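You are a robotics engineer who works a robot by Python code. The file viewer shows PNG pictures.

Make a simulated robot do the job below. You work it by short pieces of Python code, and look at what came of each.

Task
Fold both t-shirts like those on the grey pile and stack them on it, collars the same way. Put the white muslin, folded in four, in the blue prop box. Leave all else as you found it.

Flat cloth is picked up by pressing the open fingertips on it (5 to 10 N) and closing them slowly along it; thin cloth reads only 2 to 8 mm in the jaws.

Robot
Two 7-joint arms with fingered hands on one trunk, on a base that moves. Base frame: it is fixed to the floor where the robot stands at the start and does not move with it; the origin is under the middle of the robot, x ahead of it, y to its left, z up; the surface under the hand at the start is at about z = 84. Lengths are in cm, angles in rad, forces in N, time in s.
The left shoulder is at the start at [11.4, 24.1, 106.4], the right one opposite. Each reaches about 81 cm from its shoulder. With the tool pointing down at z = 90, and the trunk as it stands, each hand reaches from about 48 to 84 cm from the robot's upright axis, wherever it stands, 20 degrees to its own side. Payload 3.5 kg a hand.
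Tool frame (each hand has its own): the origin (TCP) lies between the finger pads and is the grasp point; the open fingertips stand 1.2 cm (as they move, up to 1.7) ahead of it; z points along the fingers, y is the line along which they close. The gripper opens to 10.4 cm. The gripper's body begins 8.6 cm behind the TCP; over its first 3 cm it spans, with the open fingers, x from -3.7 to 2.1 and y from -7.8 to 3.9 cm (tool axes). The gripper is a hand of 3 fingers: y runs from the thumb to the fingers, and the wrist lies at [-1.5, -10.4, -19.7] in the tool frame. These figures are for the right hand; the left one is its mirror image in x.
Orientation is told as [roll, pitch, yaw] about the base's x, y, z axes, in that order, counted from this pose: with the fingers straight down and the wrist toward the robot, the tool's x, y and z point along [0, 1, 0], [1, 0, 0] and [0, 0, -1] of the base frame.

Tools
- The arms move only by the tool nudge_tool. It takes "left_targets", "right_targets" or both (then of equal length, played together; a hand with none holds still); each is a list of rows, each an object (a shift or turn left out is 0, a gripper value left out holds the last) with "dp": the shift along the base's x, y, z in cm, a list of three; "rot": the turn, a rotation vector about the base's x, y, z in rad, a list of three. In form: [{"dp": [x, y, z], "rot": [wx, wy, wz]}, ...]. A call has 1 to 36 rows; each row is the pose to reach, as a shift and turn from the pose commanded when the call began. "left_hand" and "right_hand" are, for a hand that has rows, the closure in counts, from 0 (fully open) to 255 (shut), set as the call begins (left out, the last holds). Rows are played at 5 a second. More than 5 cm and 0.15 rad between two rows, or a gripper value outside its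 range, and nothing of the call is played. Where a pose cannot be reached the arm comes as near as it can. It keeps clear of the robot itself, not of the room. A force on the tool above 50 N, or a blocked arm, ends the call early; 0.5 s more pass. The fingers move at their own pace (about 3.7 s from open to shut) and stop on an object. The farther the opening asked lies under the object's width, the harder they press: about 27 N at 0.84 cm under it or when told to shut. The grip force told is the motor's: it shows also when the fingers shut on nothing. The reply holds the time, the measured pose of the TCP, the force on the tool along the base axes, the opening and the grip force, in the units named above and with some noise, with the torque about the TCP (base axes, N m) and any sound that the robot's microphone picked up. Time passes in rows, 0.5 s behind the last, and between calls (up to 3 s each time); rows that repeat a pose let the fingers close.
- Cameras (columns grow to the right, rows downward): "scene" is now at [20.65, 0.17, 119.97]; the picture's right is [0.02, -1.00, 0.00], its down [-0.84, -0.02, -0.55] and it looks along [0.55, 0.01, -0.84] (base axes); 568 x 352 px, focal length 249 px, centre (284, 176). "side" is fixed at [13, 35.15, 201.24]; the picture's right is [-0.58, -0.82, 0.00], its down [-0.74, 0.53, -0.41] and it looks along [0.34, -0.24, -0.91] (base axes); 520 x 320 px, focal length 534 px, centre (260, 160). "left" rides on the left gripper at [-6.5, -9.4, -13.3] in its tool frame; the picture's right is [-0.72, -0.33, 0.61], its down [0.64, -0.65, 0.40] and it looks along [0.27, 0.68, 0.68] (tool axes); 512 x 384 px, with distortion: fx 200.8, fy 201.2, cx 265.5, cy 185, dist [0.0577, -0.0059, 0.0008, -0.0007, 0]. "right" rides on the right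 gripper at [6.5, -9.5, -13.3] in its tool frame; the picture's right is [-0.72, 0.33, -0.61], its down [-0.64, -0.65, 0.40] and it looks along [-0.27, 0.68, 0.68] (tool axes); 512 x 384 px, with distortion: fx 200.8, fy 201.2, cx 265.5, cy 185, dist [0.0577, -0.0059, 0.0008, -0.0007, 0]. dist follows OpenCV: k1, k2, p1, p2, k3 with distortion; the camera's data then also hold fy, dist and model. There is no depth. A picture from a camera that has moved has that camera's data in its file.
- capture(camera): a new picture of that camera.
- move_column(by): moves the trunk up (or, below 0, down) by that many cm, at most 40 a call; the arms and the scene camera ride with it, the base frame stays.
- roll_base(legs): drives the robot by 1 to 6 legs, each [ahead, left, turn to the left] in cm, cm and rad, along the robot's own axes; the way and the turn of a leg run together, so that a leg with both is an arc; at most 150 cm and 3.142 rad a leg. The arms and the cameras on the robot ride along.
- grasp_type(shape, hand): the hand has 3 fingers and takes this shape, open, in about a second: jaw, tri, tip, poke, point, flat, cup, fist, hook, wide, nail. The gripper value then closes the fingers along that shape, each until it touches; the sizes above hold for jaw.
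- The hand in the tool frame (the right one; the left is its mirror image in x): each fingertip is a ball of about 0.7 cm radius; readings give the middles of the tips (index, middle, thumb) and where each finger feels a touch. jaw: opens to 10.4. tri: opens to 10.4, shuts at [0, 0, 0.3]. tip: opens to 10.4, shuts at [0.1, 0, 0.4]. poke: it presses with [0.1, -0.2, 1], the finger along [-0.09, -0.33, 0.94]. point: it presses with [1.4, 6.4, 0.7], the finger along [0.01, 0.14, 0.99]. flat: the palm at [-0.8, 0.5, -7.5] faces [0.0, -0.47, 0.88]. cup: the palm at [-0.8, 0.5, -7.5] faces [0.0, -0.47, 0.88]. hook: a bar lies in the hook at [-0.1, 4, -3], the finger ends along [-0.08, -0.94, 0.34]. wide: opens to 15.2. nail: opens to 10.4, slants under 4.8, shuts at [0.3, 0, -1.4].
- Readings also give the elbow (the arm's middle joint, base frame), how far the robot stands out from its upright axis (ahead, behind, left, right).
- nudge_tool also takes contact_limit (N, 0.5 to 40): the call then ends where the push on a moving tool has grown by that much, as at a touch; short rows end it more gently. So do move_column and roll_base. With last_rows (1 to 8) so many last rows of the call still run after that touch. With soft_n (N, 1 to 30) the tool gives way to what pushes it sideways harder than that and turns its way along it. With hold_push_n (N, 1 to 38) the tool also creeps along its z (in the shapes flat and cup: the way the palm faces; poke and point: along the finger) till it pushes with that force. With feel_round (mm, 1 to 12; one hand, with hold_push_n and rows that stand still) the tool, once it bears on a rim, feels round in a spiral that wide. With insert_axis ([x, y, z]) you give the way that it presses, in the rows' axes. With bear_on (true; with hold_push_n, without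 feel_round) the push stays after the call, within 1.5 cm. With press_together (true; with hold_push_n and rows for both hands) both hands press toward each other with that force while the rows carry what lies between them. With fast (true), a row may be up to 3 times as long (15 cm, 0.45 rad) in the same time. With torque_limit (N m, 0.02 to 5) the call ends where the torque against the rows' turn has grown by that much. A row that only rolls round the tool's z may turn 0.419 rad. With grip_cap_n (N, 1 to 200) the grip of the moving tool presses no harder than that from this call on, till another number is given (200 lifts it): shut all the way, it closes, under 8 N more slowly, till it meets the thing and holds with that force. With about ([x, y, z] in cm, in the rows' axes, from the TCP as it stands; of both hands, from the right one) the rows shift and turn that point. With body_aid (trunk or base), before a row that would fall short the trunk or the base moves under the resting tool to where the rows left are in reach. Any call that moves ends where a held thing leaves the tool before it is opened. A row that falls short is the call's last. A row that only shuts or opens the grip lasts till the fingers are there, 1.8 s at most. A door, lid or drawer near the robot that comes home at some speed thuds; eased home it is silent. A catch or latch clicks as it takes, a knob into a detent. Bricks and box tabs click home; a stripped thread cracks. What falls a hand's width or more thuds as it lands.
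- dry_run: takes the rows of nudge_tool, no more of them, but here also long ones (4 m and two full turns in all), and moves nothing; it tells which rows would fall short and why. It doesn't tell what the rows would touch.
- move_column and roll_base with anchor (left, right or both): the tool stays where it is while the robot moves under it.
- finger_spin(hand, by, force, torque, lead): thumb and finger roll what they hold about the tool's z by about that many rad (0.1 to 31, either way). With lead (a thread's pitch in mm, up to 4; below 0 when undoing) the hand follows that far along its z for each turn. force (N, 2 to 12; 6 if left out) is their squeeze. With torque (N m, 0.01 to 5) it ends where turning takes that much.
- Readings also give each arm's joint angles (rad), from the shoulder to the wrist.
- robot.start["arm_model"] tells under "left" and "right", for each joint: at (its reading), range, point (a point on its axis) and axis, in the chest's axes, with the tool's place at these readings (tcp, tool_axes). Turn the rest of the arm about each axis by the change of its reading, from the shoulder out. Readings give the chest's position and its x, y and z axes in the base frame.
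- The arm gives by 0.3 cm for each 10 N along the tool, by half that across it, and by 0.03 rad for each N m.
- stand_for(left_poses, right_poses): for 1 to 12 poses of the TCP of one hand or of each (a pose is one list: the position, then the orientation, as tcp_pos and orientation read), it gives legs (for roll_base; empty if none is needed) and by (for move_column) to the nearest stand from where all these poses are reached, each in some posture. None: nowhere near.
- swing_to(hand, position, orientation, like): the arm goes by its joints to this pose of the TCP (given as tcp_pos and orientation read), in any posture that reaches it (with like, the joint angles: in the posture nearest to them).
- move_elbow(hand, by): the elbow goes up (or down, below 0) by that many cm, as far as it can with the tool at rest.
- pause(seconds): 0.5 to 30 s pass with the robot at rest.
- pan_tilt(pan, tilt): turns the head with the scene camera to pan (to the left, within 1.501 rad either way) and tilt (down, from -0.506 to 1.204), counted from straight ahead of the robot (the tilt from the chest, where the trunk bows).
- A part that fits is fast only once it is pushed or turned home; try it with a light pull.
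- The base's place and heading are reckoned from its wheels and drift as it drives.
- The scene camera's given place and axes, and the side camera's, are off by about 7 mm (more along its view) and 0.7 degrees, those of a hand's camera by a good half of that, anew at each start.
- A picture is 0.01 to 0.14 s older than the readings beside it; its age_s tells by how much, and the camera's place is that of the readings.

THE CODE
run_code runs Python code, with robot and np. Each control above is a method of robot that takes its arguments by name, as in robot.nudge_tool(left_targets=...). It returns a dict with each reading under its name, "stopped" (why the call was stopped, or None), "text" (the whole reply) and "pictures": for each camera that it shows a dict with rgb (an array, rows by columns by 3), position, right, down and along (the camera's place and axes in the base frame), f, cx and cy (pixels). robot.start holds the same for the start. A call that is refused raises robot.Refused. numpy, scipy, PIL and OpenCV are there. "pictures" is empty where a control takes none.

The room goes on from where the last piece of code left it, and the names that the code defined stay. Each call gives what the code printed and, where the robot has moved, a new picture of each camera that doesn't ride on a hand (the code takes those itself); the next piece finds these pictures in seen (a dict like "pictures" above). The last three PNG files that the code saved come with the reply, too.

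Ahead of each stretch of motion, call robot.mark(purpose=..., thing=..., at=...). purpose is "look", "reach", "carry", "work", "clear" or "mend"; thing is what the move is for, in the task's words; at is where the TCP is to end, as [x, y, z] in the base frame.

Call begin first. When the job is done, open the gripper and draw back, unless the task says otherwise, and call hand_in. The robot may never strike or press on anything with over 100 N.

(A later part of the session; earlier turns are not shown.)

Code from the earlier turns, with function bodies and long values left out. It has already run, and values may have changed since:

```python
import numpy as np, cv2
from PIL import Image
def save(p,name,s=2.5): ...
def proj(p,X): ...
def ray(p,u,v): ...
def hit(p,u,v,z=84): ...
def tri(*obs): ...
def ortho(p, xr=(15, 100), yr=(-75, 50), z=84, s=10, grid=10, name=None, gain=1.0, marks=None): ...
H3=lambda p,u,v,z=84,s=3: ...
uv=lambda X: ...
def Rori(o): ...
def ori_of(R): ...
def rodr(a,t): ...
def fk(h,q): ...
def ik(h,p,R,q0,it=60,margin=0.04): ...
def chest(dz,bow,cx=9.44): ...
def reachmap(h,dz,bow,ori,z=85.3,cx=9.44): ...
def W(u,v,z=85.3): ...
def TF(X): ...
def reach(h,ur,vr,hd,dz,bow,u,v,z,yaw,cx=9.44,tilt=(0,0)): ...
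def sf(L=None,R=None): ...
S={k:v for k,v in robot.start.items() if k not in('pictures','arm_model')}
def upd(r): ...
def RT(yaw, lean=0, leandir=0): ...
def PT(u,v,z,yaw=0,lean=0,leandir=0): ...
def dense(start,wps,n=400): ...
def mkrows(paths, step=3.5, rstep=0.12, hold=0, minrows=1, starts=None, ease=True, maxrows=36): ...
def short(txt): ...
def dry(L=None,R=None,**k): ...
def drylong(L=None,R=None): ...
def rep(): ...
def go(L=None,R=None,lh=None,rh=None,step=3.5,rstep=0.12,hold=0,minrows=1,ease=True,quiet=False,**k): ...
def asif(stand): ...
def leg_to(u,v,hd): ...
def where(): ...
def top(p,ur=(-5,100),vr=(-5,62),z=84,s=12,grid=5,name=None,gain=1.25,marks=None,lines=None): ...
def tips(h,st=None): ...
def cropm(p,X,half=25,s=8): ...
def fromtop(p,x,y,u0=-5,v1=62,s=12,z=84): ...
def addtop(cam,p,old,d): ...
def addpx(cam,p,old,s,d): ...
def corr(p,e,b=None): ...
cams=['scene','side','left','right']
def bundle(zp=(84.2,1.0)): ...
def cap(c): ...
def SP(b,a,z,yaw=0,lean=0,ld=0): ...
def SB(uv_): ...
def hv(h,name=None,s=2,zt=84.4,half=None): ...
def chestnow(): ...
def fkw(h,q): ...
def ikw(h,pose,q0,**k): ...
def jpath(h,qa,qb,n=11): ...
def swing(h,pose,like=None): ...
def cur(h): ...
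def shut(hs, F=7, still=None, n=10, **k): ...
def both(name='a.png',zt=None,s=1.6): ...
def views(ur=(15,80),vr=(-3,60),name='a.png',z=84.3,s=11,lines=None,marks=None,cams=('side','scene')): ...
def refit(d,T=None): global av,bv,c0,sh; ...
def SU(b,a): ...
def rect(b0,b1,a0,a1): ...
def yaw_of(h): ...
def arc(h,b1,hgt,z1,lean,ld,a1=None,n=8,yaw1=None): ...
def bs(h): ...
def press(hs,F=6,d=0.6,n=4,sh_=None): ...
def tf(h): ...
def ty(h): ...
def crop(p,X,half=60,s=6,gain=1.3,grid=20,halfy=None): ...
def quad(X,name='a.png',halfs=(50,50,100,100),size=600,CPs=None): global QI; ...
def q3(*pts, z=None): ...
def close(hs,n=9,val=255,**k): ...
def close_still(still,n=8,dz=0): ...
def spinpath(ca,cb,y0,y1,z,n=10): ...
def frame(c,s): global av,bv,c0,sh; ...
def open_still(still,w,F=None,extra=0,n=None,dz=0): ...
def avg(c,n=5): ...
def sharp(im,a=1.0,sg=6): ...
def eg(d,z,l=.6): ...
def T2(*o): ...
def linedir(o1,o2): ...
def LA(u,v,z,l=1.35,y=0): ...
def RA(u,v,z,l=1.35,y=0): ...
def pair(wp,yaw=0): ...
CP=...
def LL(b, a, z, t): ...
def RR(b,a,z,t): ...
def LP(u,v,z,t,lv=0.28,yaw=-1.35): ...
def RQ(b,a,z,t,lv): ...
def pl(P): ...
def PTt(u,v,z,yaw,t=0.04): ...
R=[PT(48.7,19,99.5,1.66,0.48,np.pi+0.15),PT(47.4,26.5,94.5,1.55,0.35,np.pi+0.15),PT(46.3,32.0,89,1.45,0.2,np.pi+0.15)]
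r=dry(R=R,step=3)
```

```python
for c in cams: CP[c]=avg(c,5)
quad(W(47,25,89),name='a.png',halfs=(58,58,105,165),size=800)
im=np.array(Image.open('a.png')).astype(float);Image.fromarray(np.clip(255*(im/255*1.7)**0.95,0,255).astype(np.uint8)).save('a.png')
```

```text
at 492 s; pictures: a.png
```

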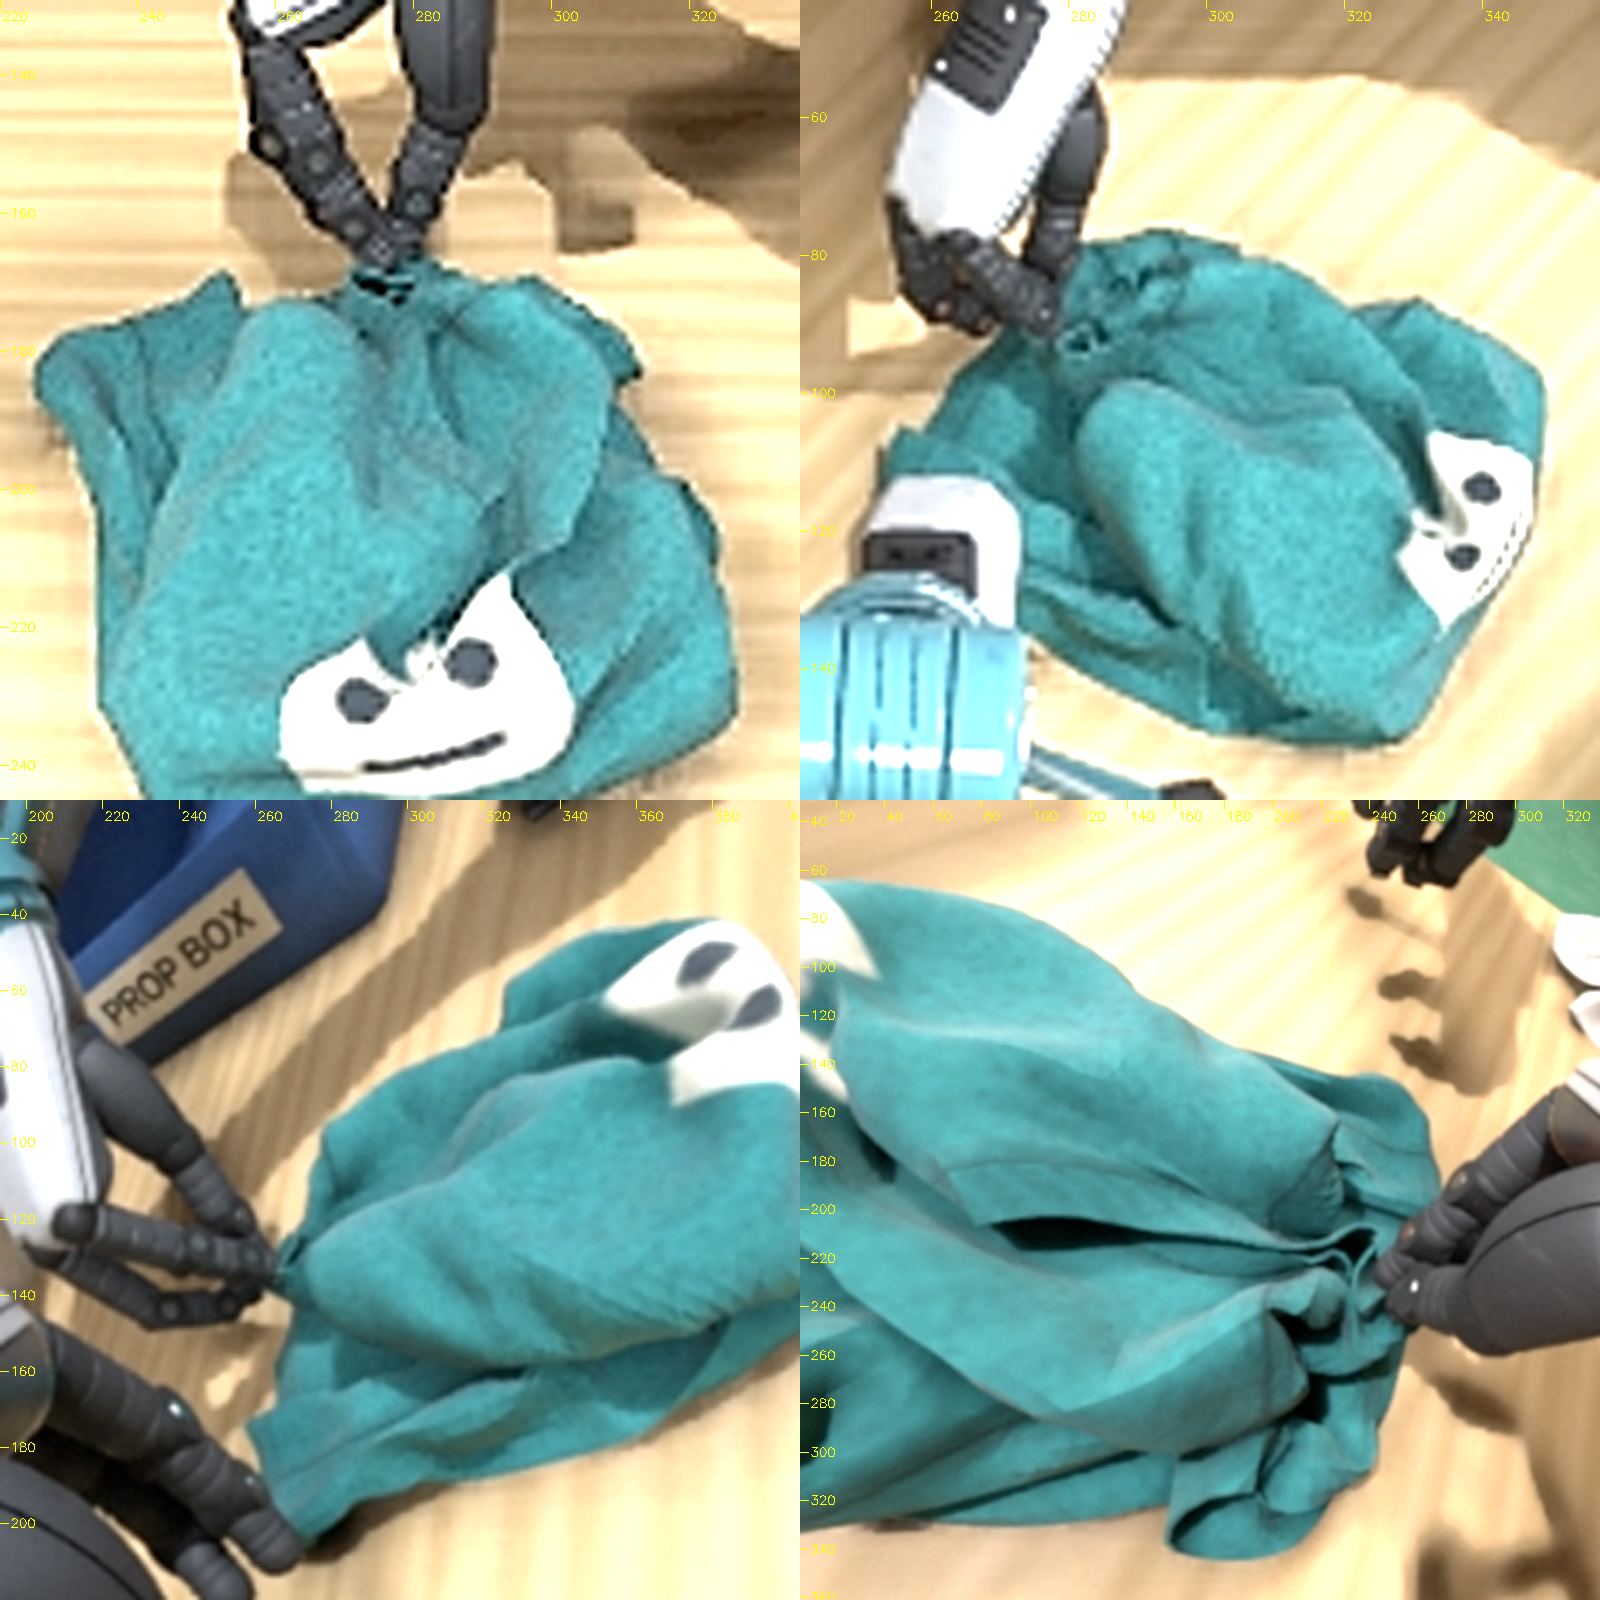

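```python
go(R=[PT(46.2,32.4,87.2,1.5,0.15,np.pi+0.15)],step=1.0,quiet=True)
robot.mark(purpose='clear',thing='teal t-shirt, collar',at=[float(x) for x in W(52,33,94)])
go(R=[PT(46.1,32.8,86.9,1.55,0.1,np.pi+0.15)],rh=110,minrows=10,quiet=True)
go(R=[PT(46.6,33.2,91,1.45,0.05,np.pi),PT(53,31,96,0.8)],L=[PT(31,24,95,-0.85),PT(35,27,96,-0.7)],lh=130,rh=130,step=2.5)
for c in cams: CP[c]=avg(c,4)
quad(W(47,27,88),name='a.png',halfs=(58,58,135,135),size=800)
im=np.array(Image.open('a.png')).astype(float);Image.fromarray(np.clip(255*(im/255*1.6)**0.95,0,255).astype(np.uint8)).save('a.png')
```

```text
left uvz [35.  27.  96.1] rpy [ 0.   0.  -0.7] F [0.3, 0.8, 0.2] w 4.83 gF 0.0 q [ 1.87  0.85 -1.44  1.91  1.43 -1.12  0.41] elb [  4.   4. 111.]
right uvz [53. 31. 96.] rpy [-0.01  0.    0.8 ] F [-0.3, -0.1, 0.0] w 5.04 gF 0.2 q [ 2.19  0.47 -1.92  1.61  1.69 -0.79  0.37] elb [ 84.   9. 119.]
t 497.4 stopped None
  > left joints allow a turn about the tool's z of: [2.793, -3.142]
  > right joints allow a turn about the tool's z of: [2.443, -1.396]
at 497 s; pictures: scene, side, a.png
```

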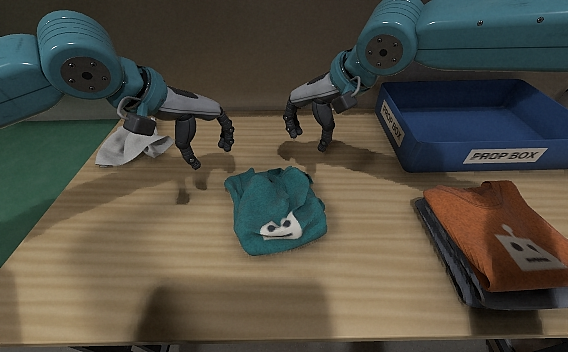

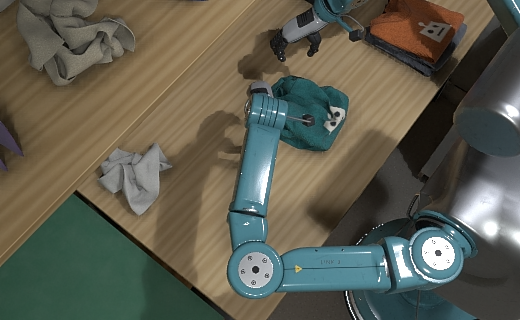

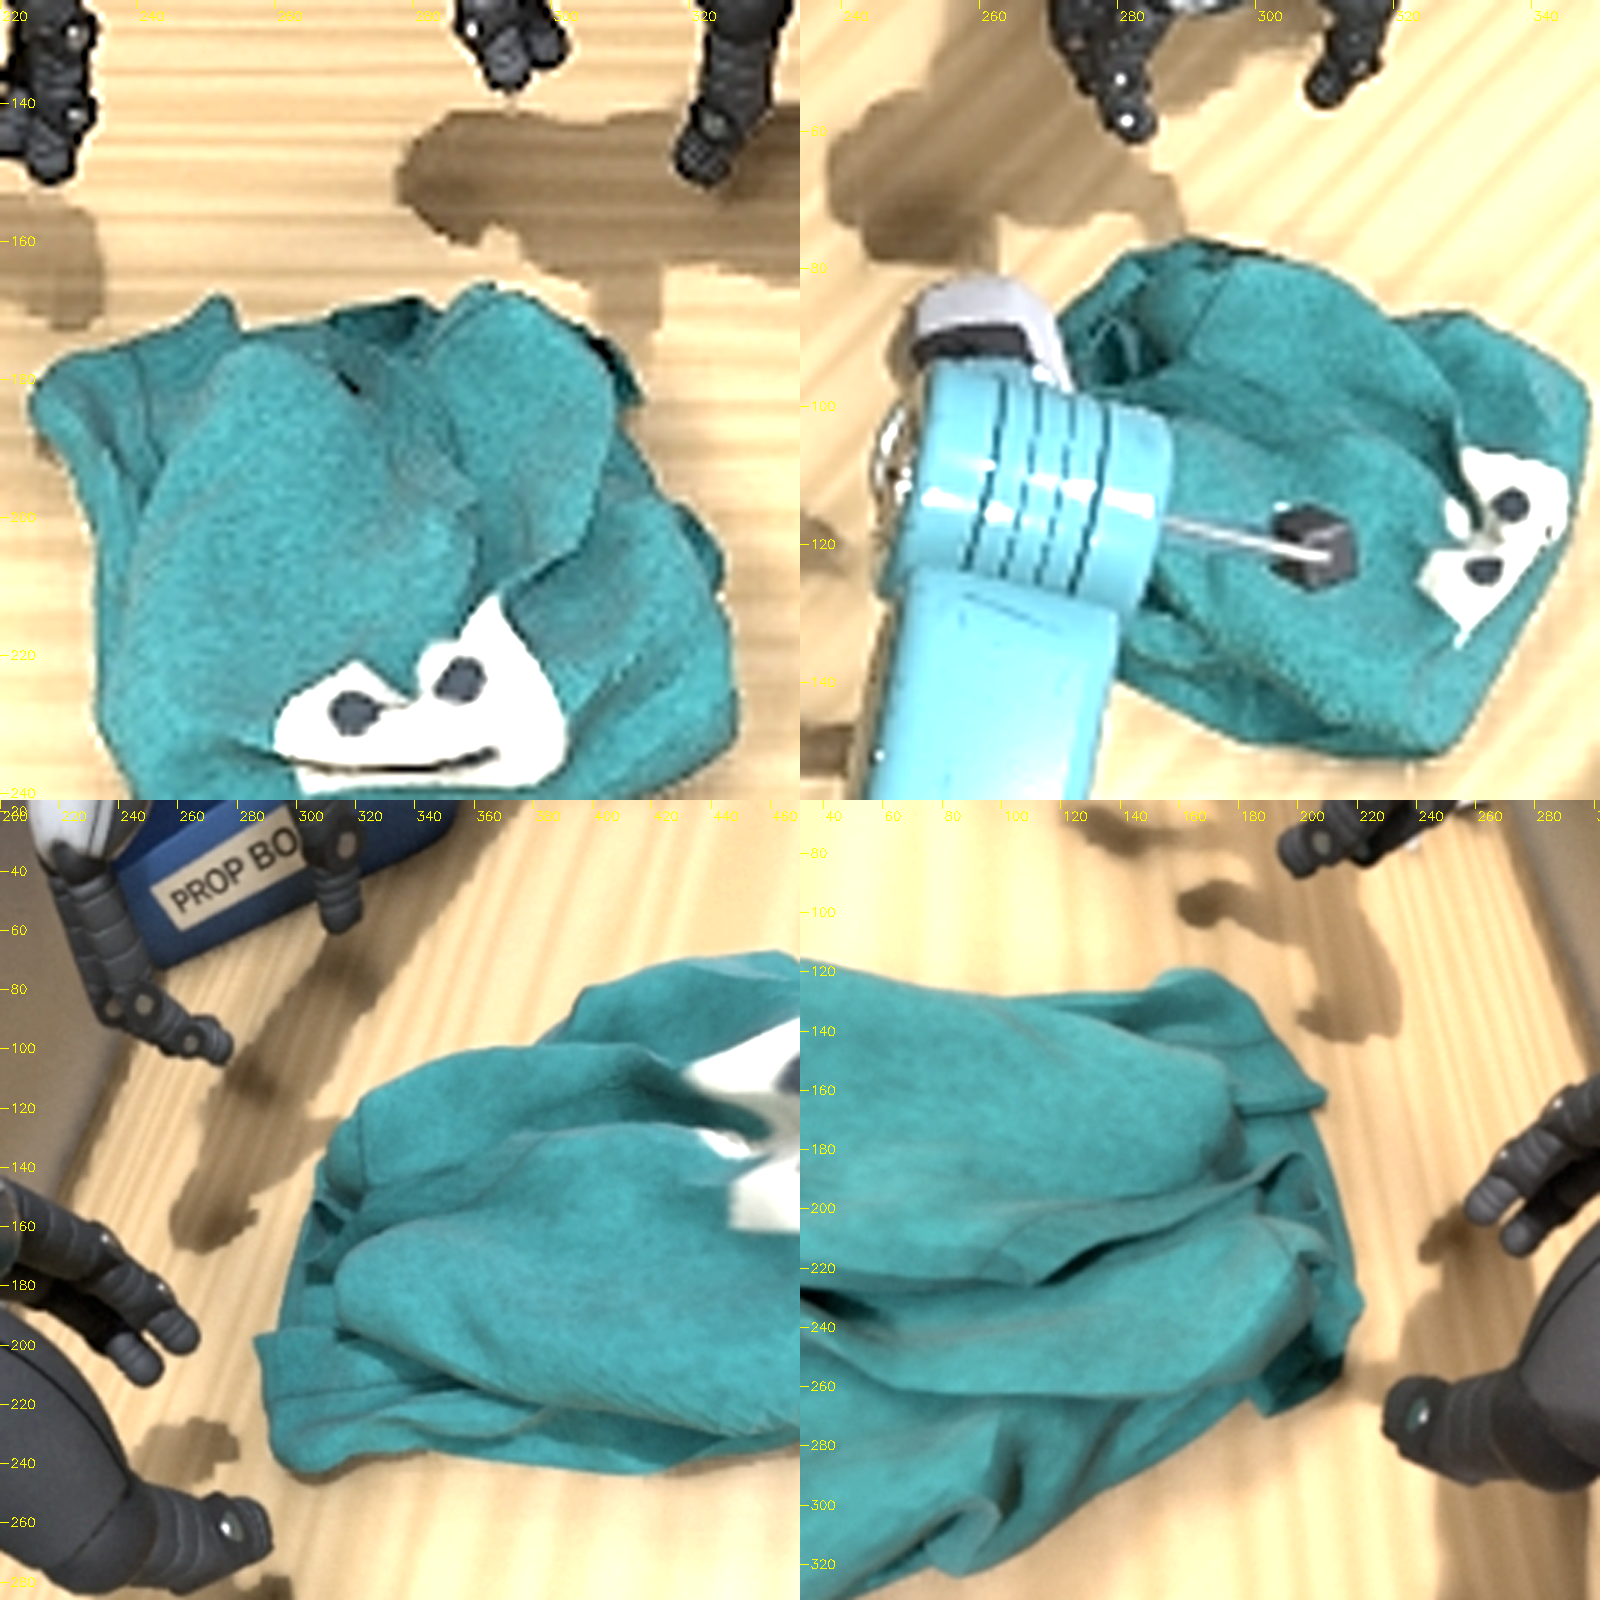

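```python
print('L end',q3((262,348),(340,1275),(1228,1085)))
print('R end',q3((485,290),(1215,262),(357,1110),(1305,1265)))
print('seam a',q3((1228,275),(360,1110)),'seam b',q3((1190,345),(367,1188)))
print('V bottom',q3((1020,1282),(545,1135)), q3((455,500),(1020,1282)))
print('eye l',q3((355,712),(1487,570)),'eye r',q3((458,682),(1510,505),(797,1075)))
print('hem pt',q3((218,297),(255,1335),(1327,1100)))
# plane sweep height map
from scipy import ndimage as ndi
ur=(33,61);vr=(9,38);s=8
zs=np.arange(84,93,0.25);cost=[]
for z in zs:
    I=[cv2.cvtColor(top(CP[c],ur=ur,vr=vr,z=z,s=s,grid=0,gain=1),cv2.COLOR_RGB2GRAY).astype(np.float32) for c in ('scene','left','right','side')]
    N=[]
    for i in I:
        i=cv2.GaussianBlur(i,(0,0),1.2);m=cv2.GaussianBlur(i,(0,0),9);d=i-m;N.append(d/np.sqrt(cv2.GaussianBlur(d*d,(0,0),9)+4))
    cost.append(sum(cv2.GaussianBlur(N[a]*N[b],(0,0),7) for a,b in((0,1),(0,2),(1,2),(0,3),(2,3))))
Hm=zs[np.argmax(np.array(cost),0)]
im=cv2.applyColorMap(((Hm-84)/9*255).astype(np.uint8),cv2.COLORMAP_JET)[...,::-1]
im=cv2.resize(im,None,fx=3,fy=3,interpolation=cv2.INTER_NEAREST)
Image.fromarray(np.hstack([im,top(CP['right'],ur=ur,vr=vr,z=88.5,s=24,grid=2,gain=1.7)])).save('b.png')
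for v in (32,30,28,26,24,22,20,18):print(v,[float(Hm[int((vr[1]-v)*s),int((u-ur[0])*s)]) for u in range(38,57,2)])
```

```text
L end (array([42.9, 28.1, 89.2]), array([0.07, 0.03, 0.05]))
R end (array([50.1, 29. , 90.7]), array([0.62, 0.4 , 0.24, 0.31]))
seam a (array([50.4, 28.8, 90.3]), array([0.09, 0.09])) seam b (array([48.5, 29.1, 87.5]), array([0.32, 0.32]))
V bottom (array([49.4, 22. , 88.5]), array([0.08, 0.08])) (array([49. , 22.2, 88.8]), array([0.49, 0.49]))
eye l (array([46.2, 14.6, 90.8]), array([0.14, 0.14])) eye r (array([48.7, 15.5, 90.7]), array([0.24, 0.16, 0.14]))
hem pt (array([40.8, 34.2, 85.4]), array([0.26, 0.12, 0.17]))
32 [85.5, 86.0, 85.25, 85.0, 86.75, 86.5, 87.0, 85.75, 84.75, 88.5]
30 [86.75, 92.0, 91.5, 88.0, 88.0, 88.25, 88.5, 87.5, 86.75, 89.5]
28 [87.5, 92.75, 88.25, 88.75, 88.5, 88.5, 86.5, 84.75, 87.75, 91.0]
26 [87.25, 89.5, 89.0, 89.0, 88.5, 88.25, 88.0, 84.5, 88.0, 87.75]
24 [85.25, 88.0, 88.75, 90.0, 89.5, 86.25, 92.5, 85.0, 87.25, 86.75]
22 [85.0, 85.25, 92.75, 88.0, 84.25, 89.5, 89.5, 89.75, 89.0, 87.5]
20 [85.25, 86.25, 92.0, 88.25, 88.75, 89.75, 90.0, 90.0, 89.25, 89.0]
18 [85.75, 86.75, 88.75, 84.0, 91.25, 85.75, 90.5, 84.5, 84.75, 91.75]
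at 497 s; pictures: b.png
```

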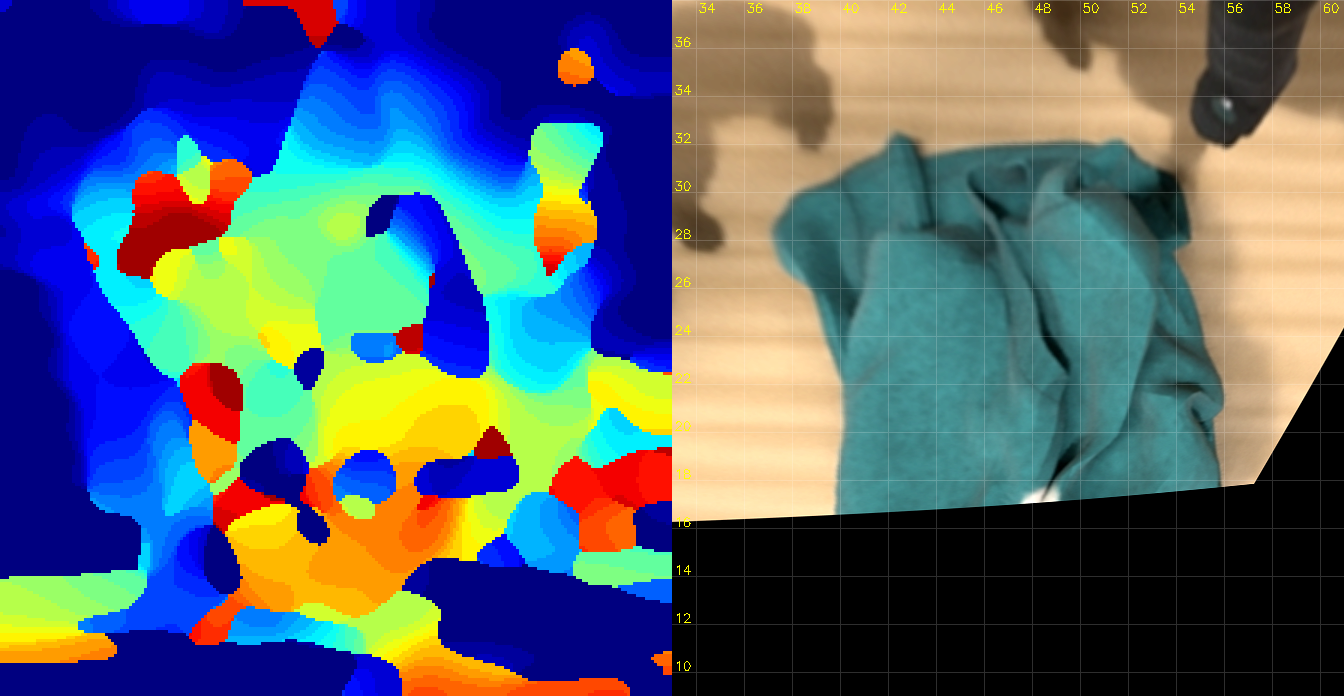

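```python
robot.mark(purpose='mend',thing='teal t-shirt, left shoulder',at=[float(x) for x in W(42.3,26.4,88.3)])
L=[PT(41.5,27,94,-0.4,0.25,np.pi-0.3),PT(42.3,26.8,91,-0.35,0.33,np.pi-0.3),PT(42.3,26.5,88.3,-0.35,0.33,np.pi-0.3)]
R=[PT(56,30,96,0.6),PT(57,29.5,96,0.5),PT(57,29,96,0.45)]
r=dry(L,R)
if 'every row' in r['text']:
    go(L,R,step=1.8,hold=1,contact_limit=5)
    print([TF(t).round(1) for t in tips('left')])
    both('b.png')
```

```text
6 rows: every row is in reach
left uvz [42.3 26.5 88.2] rpy [-0.02  0.33 -0.36] F [0.5, -1.0, 0.8] w 4.83 gF 0.0 q [ 1.84  0.45 -1.61  1.64  1.38 -1.33  0.87] elb [ 15.  11. 111.]
right uvz [57.  29.  95.9] rpy [0.01 0.   0.46] F [-0.5, -0.6, 0.0] w 5.04 gF 0.0 q [ 2.34  0.54 -2.06  1.84  1.44 -0.83  0.95] elb [ 86.   6. 122.]
t 502.9 stopped None
  > left joints allow a turn about the tool's z of: [1.745, -1.396]
  > right joints allow a turn about the tool's z of: [2.618, -2.094]
[array([43.9, 29. , 86.8]), array([42.3, 29.7, 86.7]), array([41.2, 23.4, 89. ])]
at 503 s; pictures: scene, side, b.png
```

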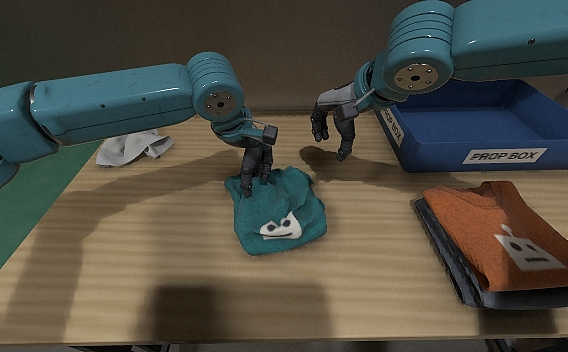

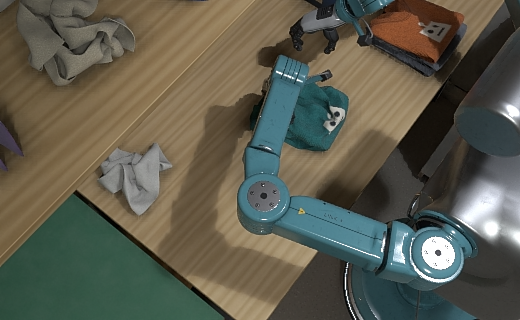

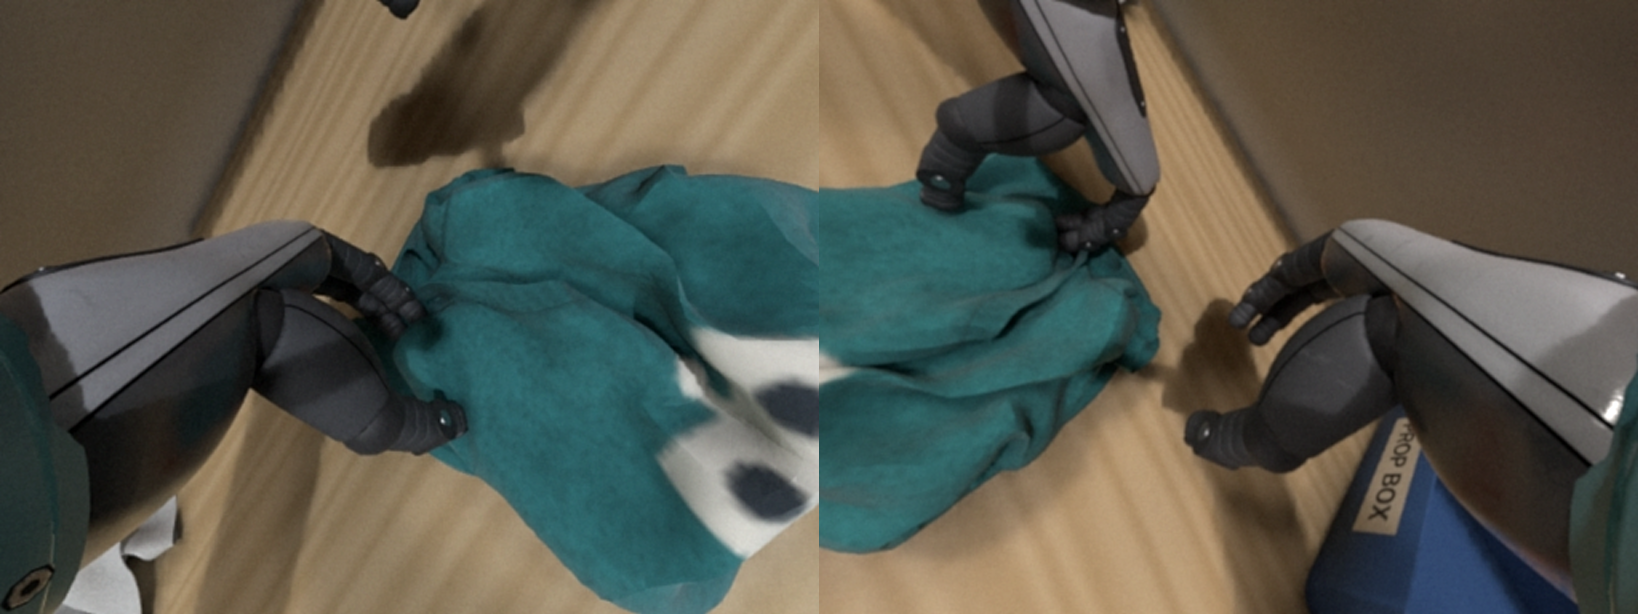

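```python
go([PT(42.4,26.3,87.2,-0.35,0.33,np.pi-0.3)],lh=255,minrows=8,hold=3)
if S['left_gripper_force']>15:
    go([PT(41.3,27,89.5,-0.35,0.25,np.pi-0.3),PT(38,29,92,-0.4,0.15,np.pi-0.3)],step=1.3)
for c in cams: CP[c]=avg(c,3)
quad(W(47,27,89),name='a.png',halfs=(58,58,135,135),size=800)
im=np.array(Image.open('a.png')).astype(float);Image.fromarray(np.clip(255*(im/255*1.6)**0.95,0,255).astype(np.uint8)).save('a.png')
```

```text
left uvz [42.4 26.3 87.2] rpy [-0.02  0.33 -0.36] F [0.2, -1.4, 1.7] w 0.0 gF 27.2 q [ 1.83  0.45 -1.62  1.64  1.36 -1.31  0.88] elb [ 15.  11. 110.]
right uvz [57. 29. 96.] rpy [ 0.01 -0.    0.46] F [-0.3, -0.7, -0.3] w 5.04 gF 0.1 q [ 2.34  0.54 -2.06  1.84  1.44 -0.83  0.95] elb [ 86.   6. 122.]
t 505.4 stopped None
  > left_mean force: [0.39, -1.47, 1.76]
  > right_mean force: [-0.23, -0.66, 0.09]
  > left joints allow a turn about the tool's z of: [1.745, -1.222]
left uvz [38.  29.  92.1] rpy [-0.01  0.15 -0.39] F [0.2, -1.4, 0.5] w 0.0 gF 27.1 q [ 1.87  0.62 -1.55  1.75  1.3  -1.25  0.79] elb [ 10.   8. 112.]
right uvz [57. 29. 96.] rpy [ 0.01 -0.    0.46] F [-0.2, -0.5, -0.3] w 5.04 gF 0.1 q [ 2.34  0.54 -2.06  1.84  1.44 -0.83  0.95] elb [ 86.   6. 122.]
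t 507.3 stopped None
  > left joints allow a turn about the tool's z of: [1.92, -2.269]
at 507 s; pictures: scene, side, a.png
```

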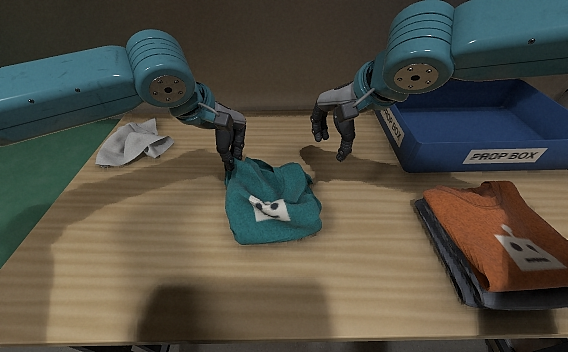

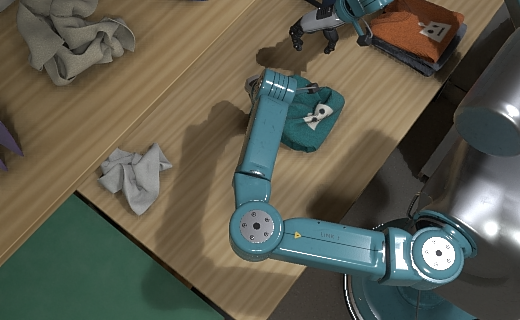

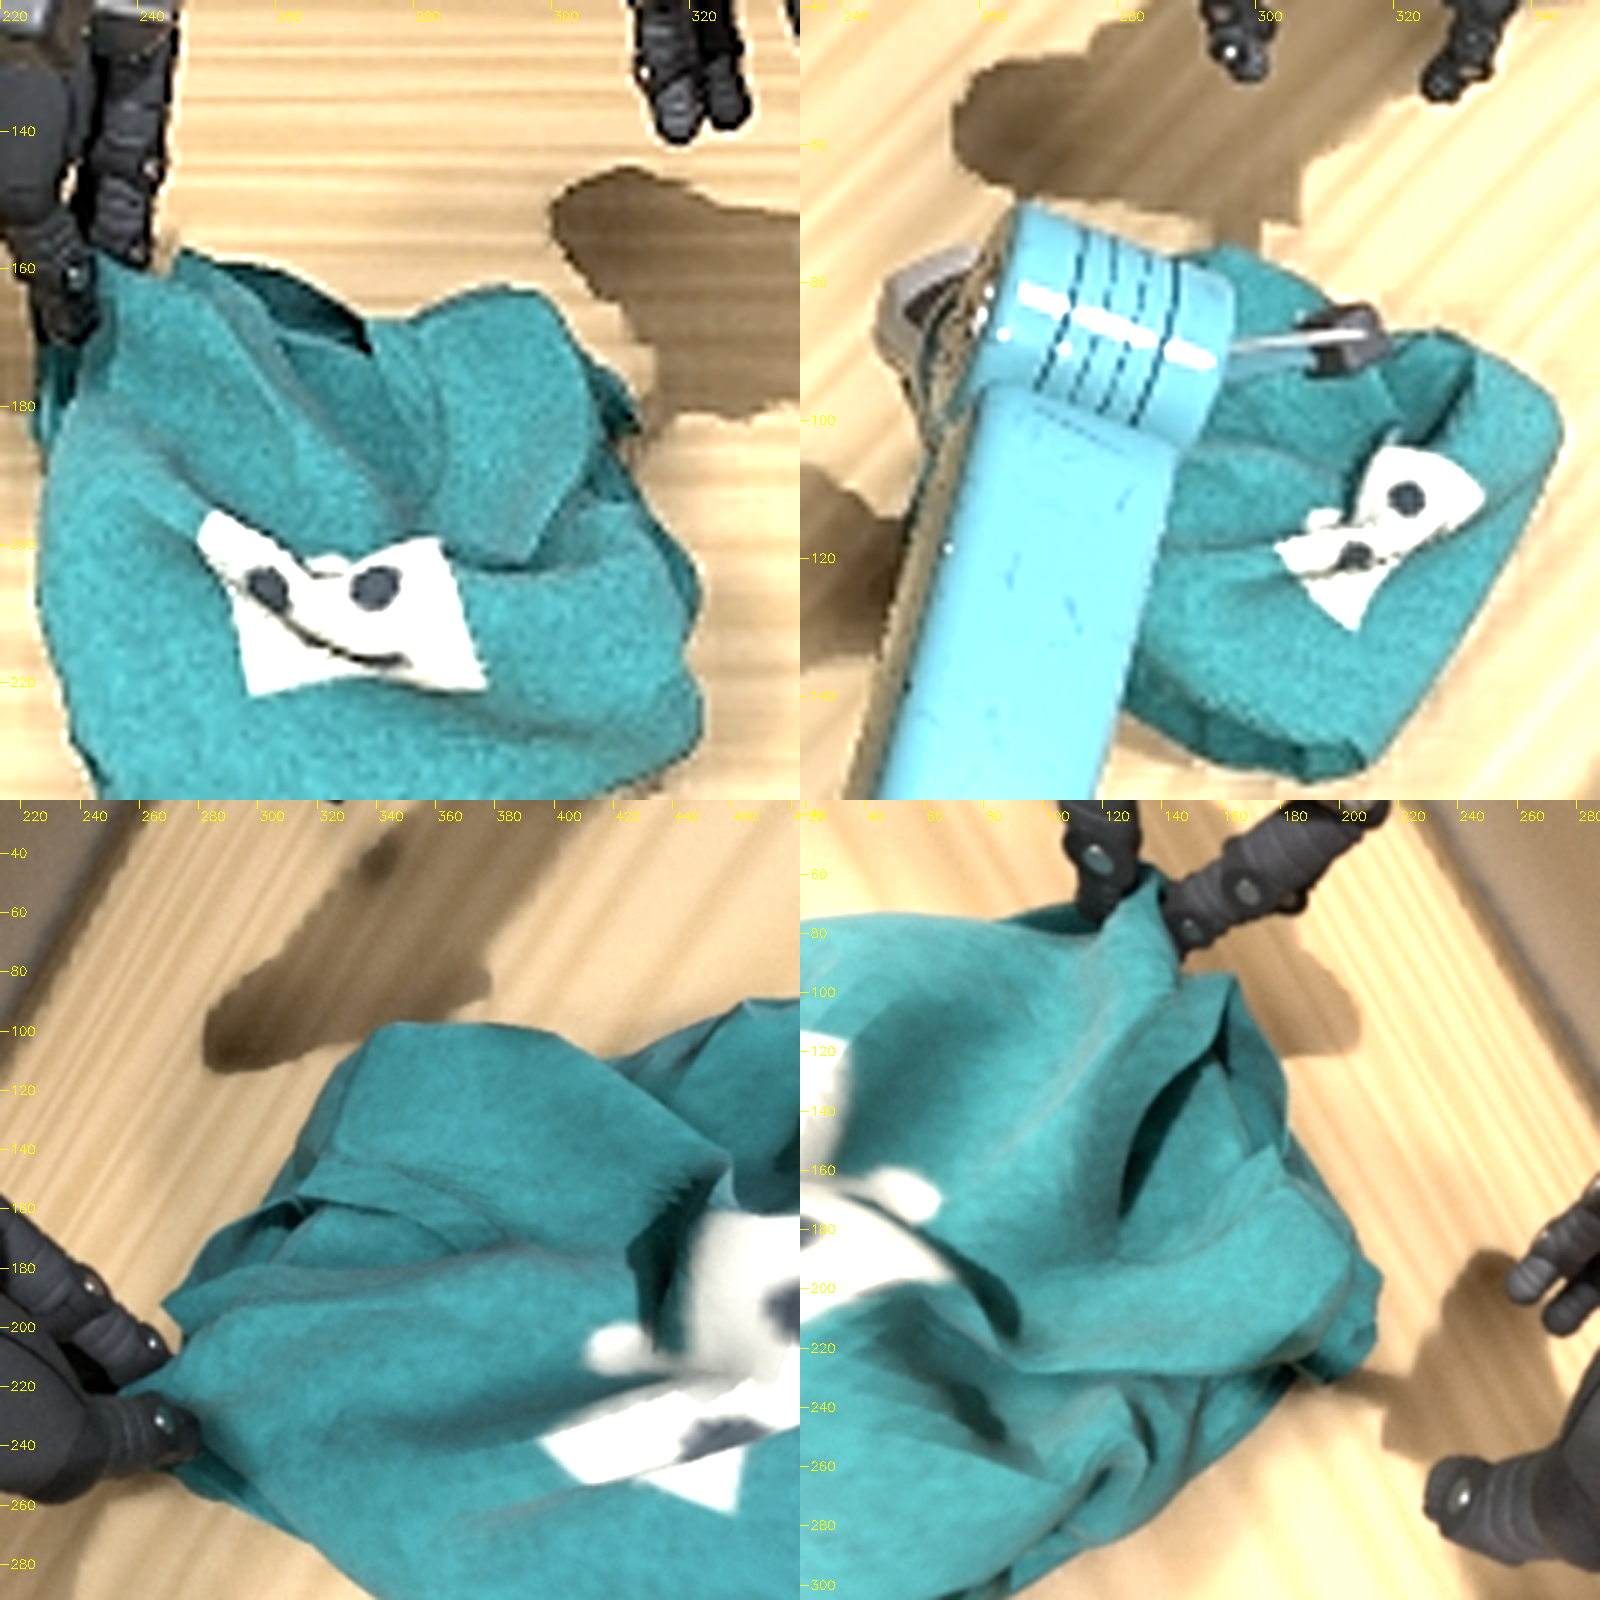

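```python
print('corner',q3((535,293),(385,1022),(1350,1275)),q3((535,293),(385,1022),(1225,248)))
print('collar pt R',q3((375,325),(300,1195),(1275,1150)))
print('collar pt L',q3((180,250),(163,1303),(1230,975)))
print('ridge',q3((585,430),(560,1035),(1270,1350)), q3((530,555),(730,1165),(1020,1365)))
print('fold',[q3(p,z=86) for p in ((1560,430),(1360,760))])
```

```text
corner (array([51.3, 29.5, 90.9]), array([0.39, 0.13, 0.4 ])) (array([51.1, 29.4, 91.4]), array([0.17, 0.06, 0.14]))
collar pt R (array([46. , 30. , 89.5]), array([0.13, 0.07, 0.08]))
collar pt L (array([40.5, 30.3, 92.3]), array([0.04, 0.09, 0.06]))
ridge (array([52.6, 25.8, 89.4]), array([0.35, 0.35, 0.51])) (array([50.3, 20.9, 89.4]), array([0.25, 0.26, 0.05]))
fold [array([55.5, 17.2, 86. ]), array([40.4, 15.1, 86. ])]
at 507 s; pictures: none, as the robot has not moved
```

```python
robot.mark(purpose='mend',thing='teal t-shirt, right shoulder',at=[float(x) for x in W(51.1,27.6,89)])
R=[PT(52,28.3,95,0.35,0.25,np.pi+0.3),PT(51.2,28.0,92.5,0.3,0.33,np.pi+0.3),PT(51.2,27.8,89.8,0.3,0.33,np.pi+0.3)]
r=dry(R=R)
if 'every row' in r['text']:
    go(R=R,step=1.8,hold=1,contact_limit=5)
    print([TF(t).round(1) for t in tips('right')])
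    both('b.png')
```

```text
5 rows: every row is in reach
left uvz [38. 29. 92.] rpy [-0.01  0.15 -0.4 ] F [-0.1, -0.6, 0.7] w 0.0 gF 27.0 q [ 1.89  0.63 -1.57  1.76  1.31 -1.24  0.79] elb [ 10.   8. 112.]
right uvz [51.1 27.8 89.8] rpy [-0.01  0.33  0.3 ] F [0.9, -0.3, 2.5] w 5.04 gF 0.1 q [ 2.18  0.19 -2.04  1.48  1.74 -1.05  0.93] elb [ 76.  11. 120.]
t 512.0 stopped None
  > right joints allow a turn about the tool's z of: [1.222, -1.571]
[array([49.7, 30.4, 88.3]), array([51.3, 31. , 88.3]), array([52.1, 24.8, 90.7])]
at 512 s; pictures: scene, side, b.png
```

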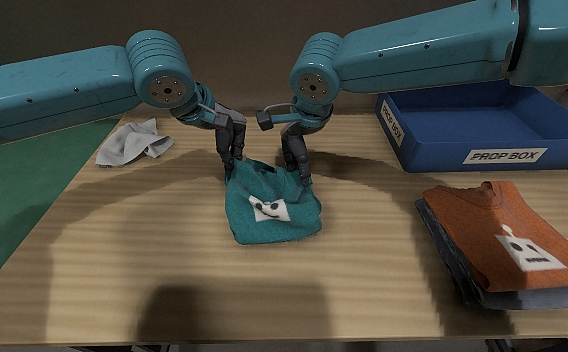

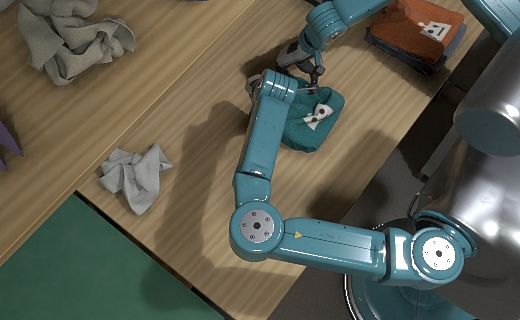

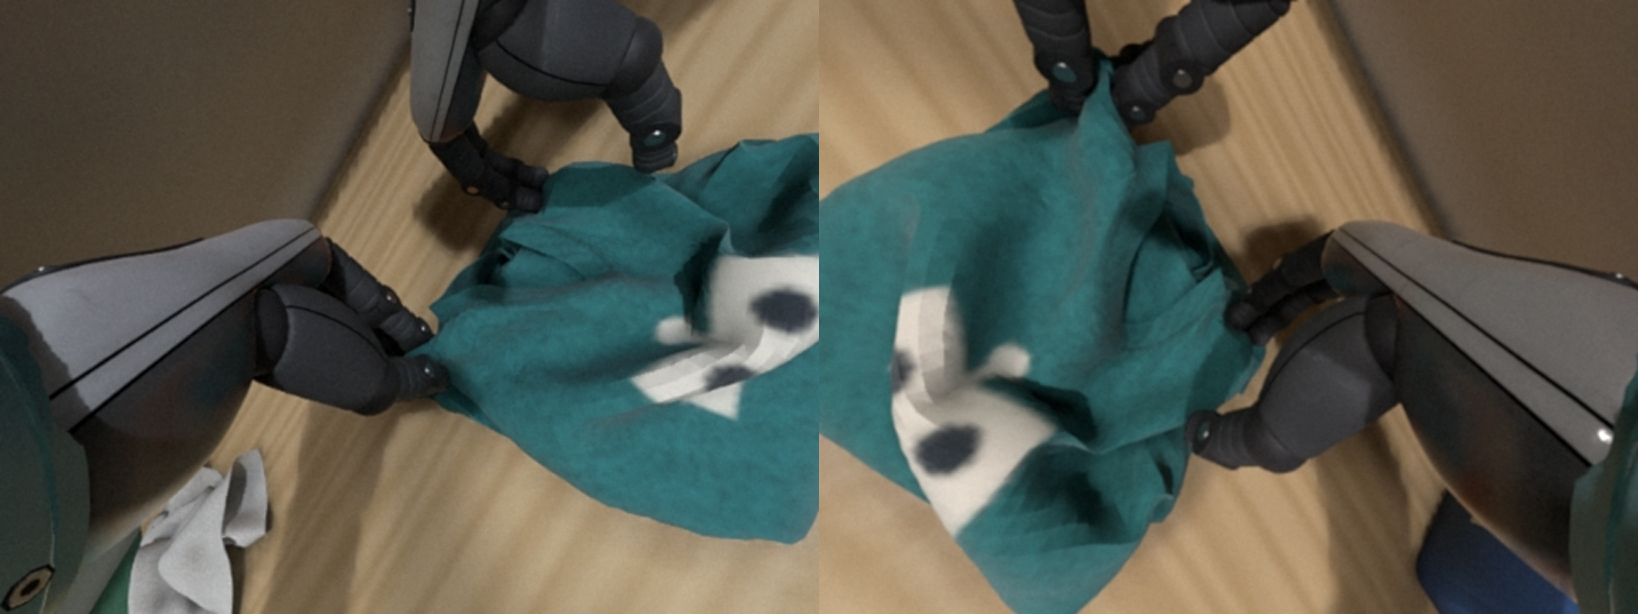

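```python
go(R=[PT(50.8,27.6,88.4,0.3,0.33,np.pi+0.3)],step=0.8,quiet=True)
go(R=[PT(50.8,27.6,88.0,0.3,0.33,np.pi+0.3)],rh=255,minrows=8,hold=3)
if S['right_gripper_force']>15:
    robot.mark(purpose='work',thing='teal t-shirt, straighten the upper half',at=[float(x) for x in W(52.5,28,95)])
    go([PT(38.1,28.6,92.7,-0.4,0.15,np.pi-0.3),PT(38.8,26,95,-0.35,0.1,np.pi)],[PT(51.3,28.2,90.3,0.33,0.25,np.pi+0.3),PT(52.8,28,95,0.45,0.1,np.pi)],step=1.3)
for c in cams: CP[c]=avg(c,3)
quad(W(46,24,90),name='a.png',halfs=(70,65,170,170),size=800)
im=np.array(Image.open('a.png')).astype(float);Image.fromarray(np.clip(255*(im/255*1.5)**0.95,0,255).astype(np.uint8)).save('a.png')
```

```text
left uvz [38.  29.  92.1] rpy [-0.01  0.15 -0.4 ] F [-0.1, -0.7, 1.0] w 0.0 gF 26.6 q [ 1.89  0.63 -1.57  1.76  1.31 -1.24  0.79] elb [ 10.   8. 112.]
right uvz [50.8 27.6 88. ] rpy [0.   0.33 0.3 ] F [0.1, -0.1, 2.1] w 0.0 gF 27.3 q [ 2.15  0.19 -2.05  1.48  1.7  -1.02  0.96] elb [ 76.  11. 119.]
t 517.7 stopped None
  > left_mean force: [-0.16, -0.6, 0.91]
  > right_mean force: [0.12, -0.24, 2.27]
  > right joints allow a turn about the tool's z of: [1.047, -1.571]
left uvz [38.8 26.  95. ] rpy [-0.03  0.1  -0.35] F [0.9, -0.6, 0.8] w 0.0 gF 27.7 q [ 1.93  0.68 -1.53  1.92  1.29 -1.29  0.96] elb [  8.   7. 113.]
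right uvz [52.7 27.9 95. ] rpy [0.05 0.09 0.45] F [-0.4, -0.2, 0.3] w 0.0 gF 27.0 q [ 2.3   0.41 -2.01  1.74  1.57 -0.87  0.95] elb [ 83.   8. 122.]
t 519.7 stopped None
  > left joints allow a turn about the tool's z of: [2.269, -2.618]
  > right joints allow a turn about the tool's z of: [2.094, -1.92]
at 525 s; pictures: scene, side, a.png
```

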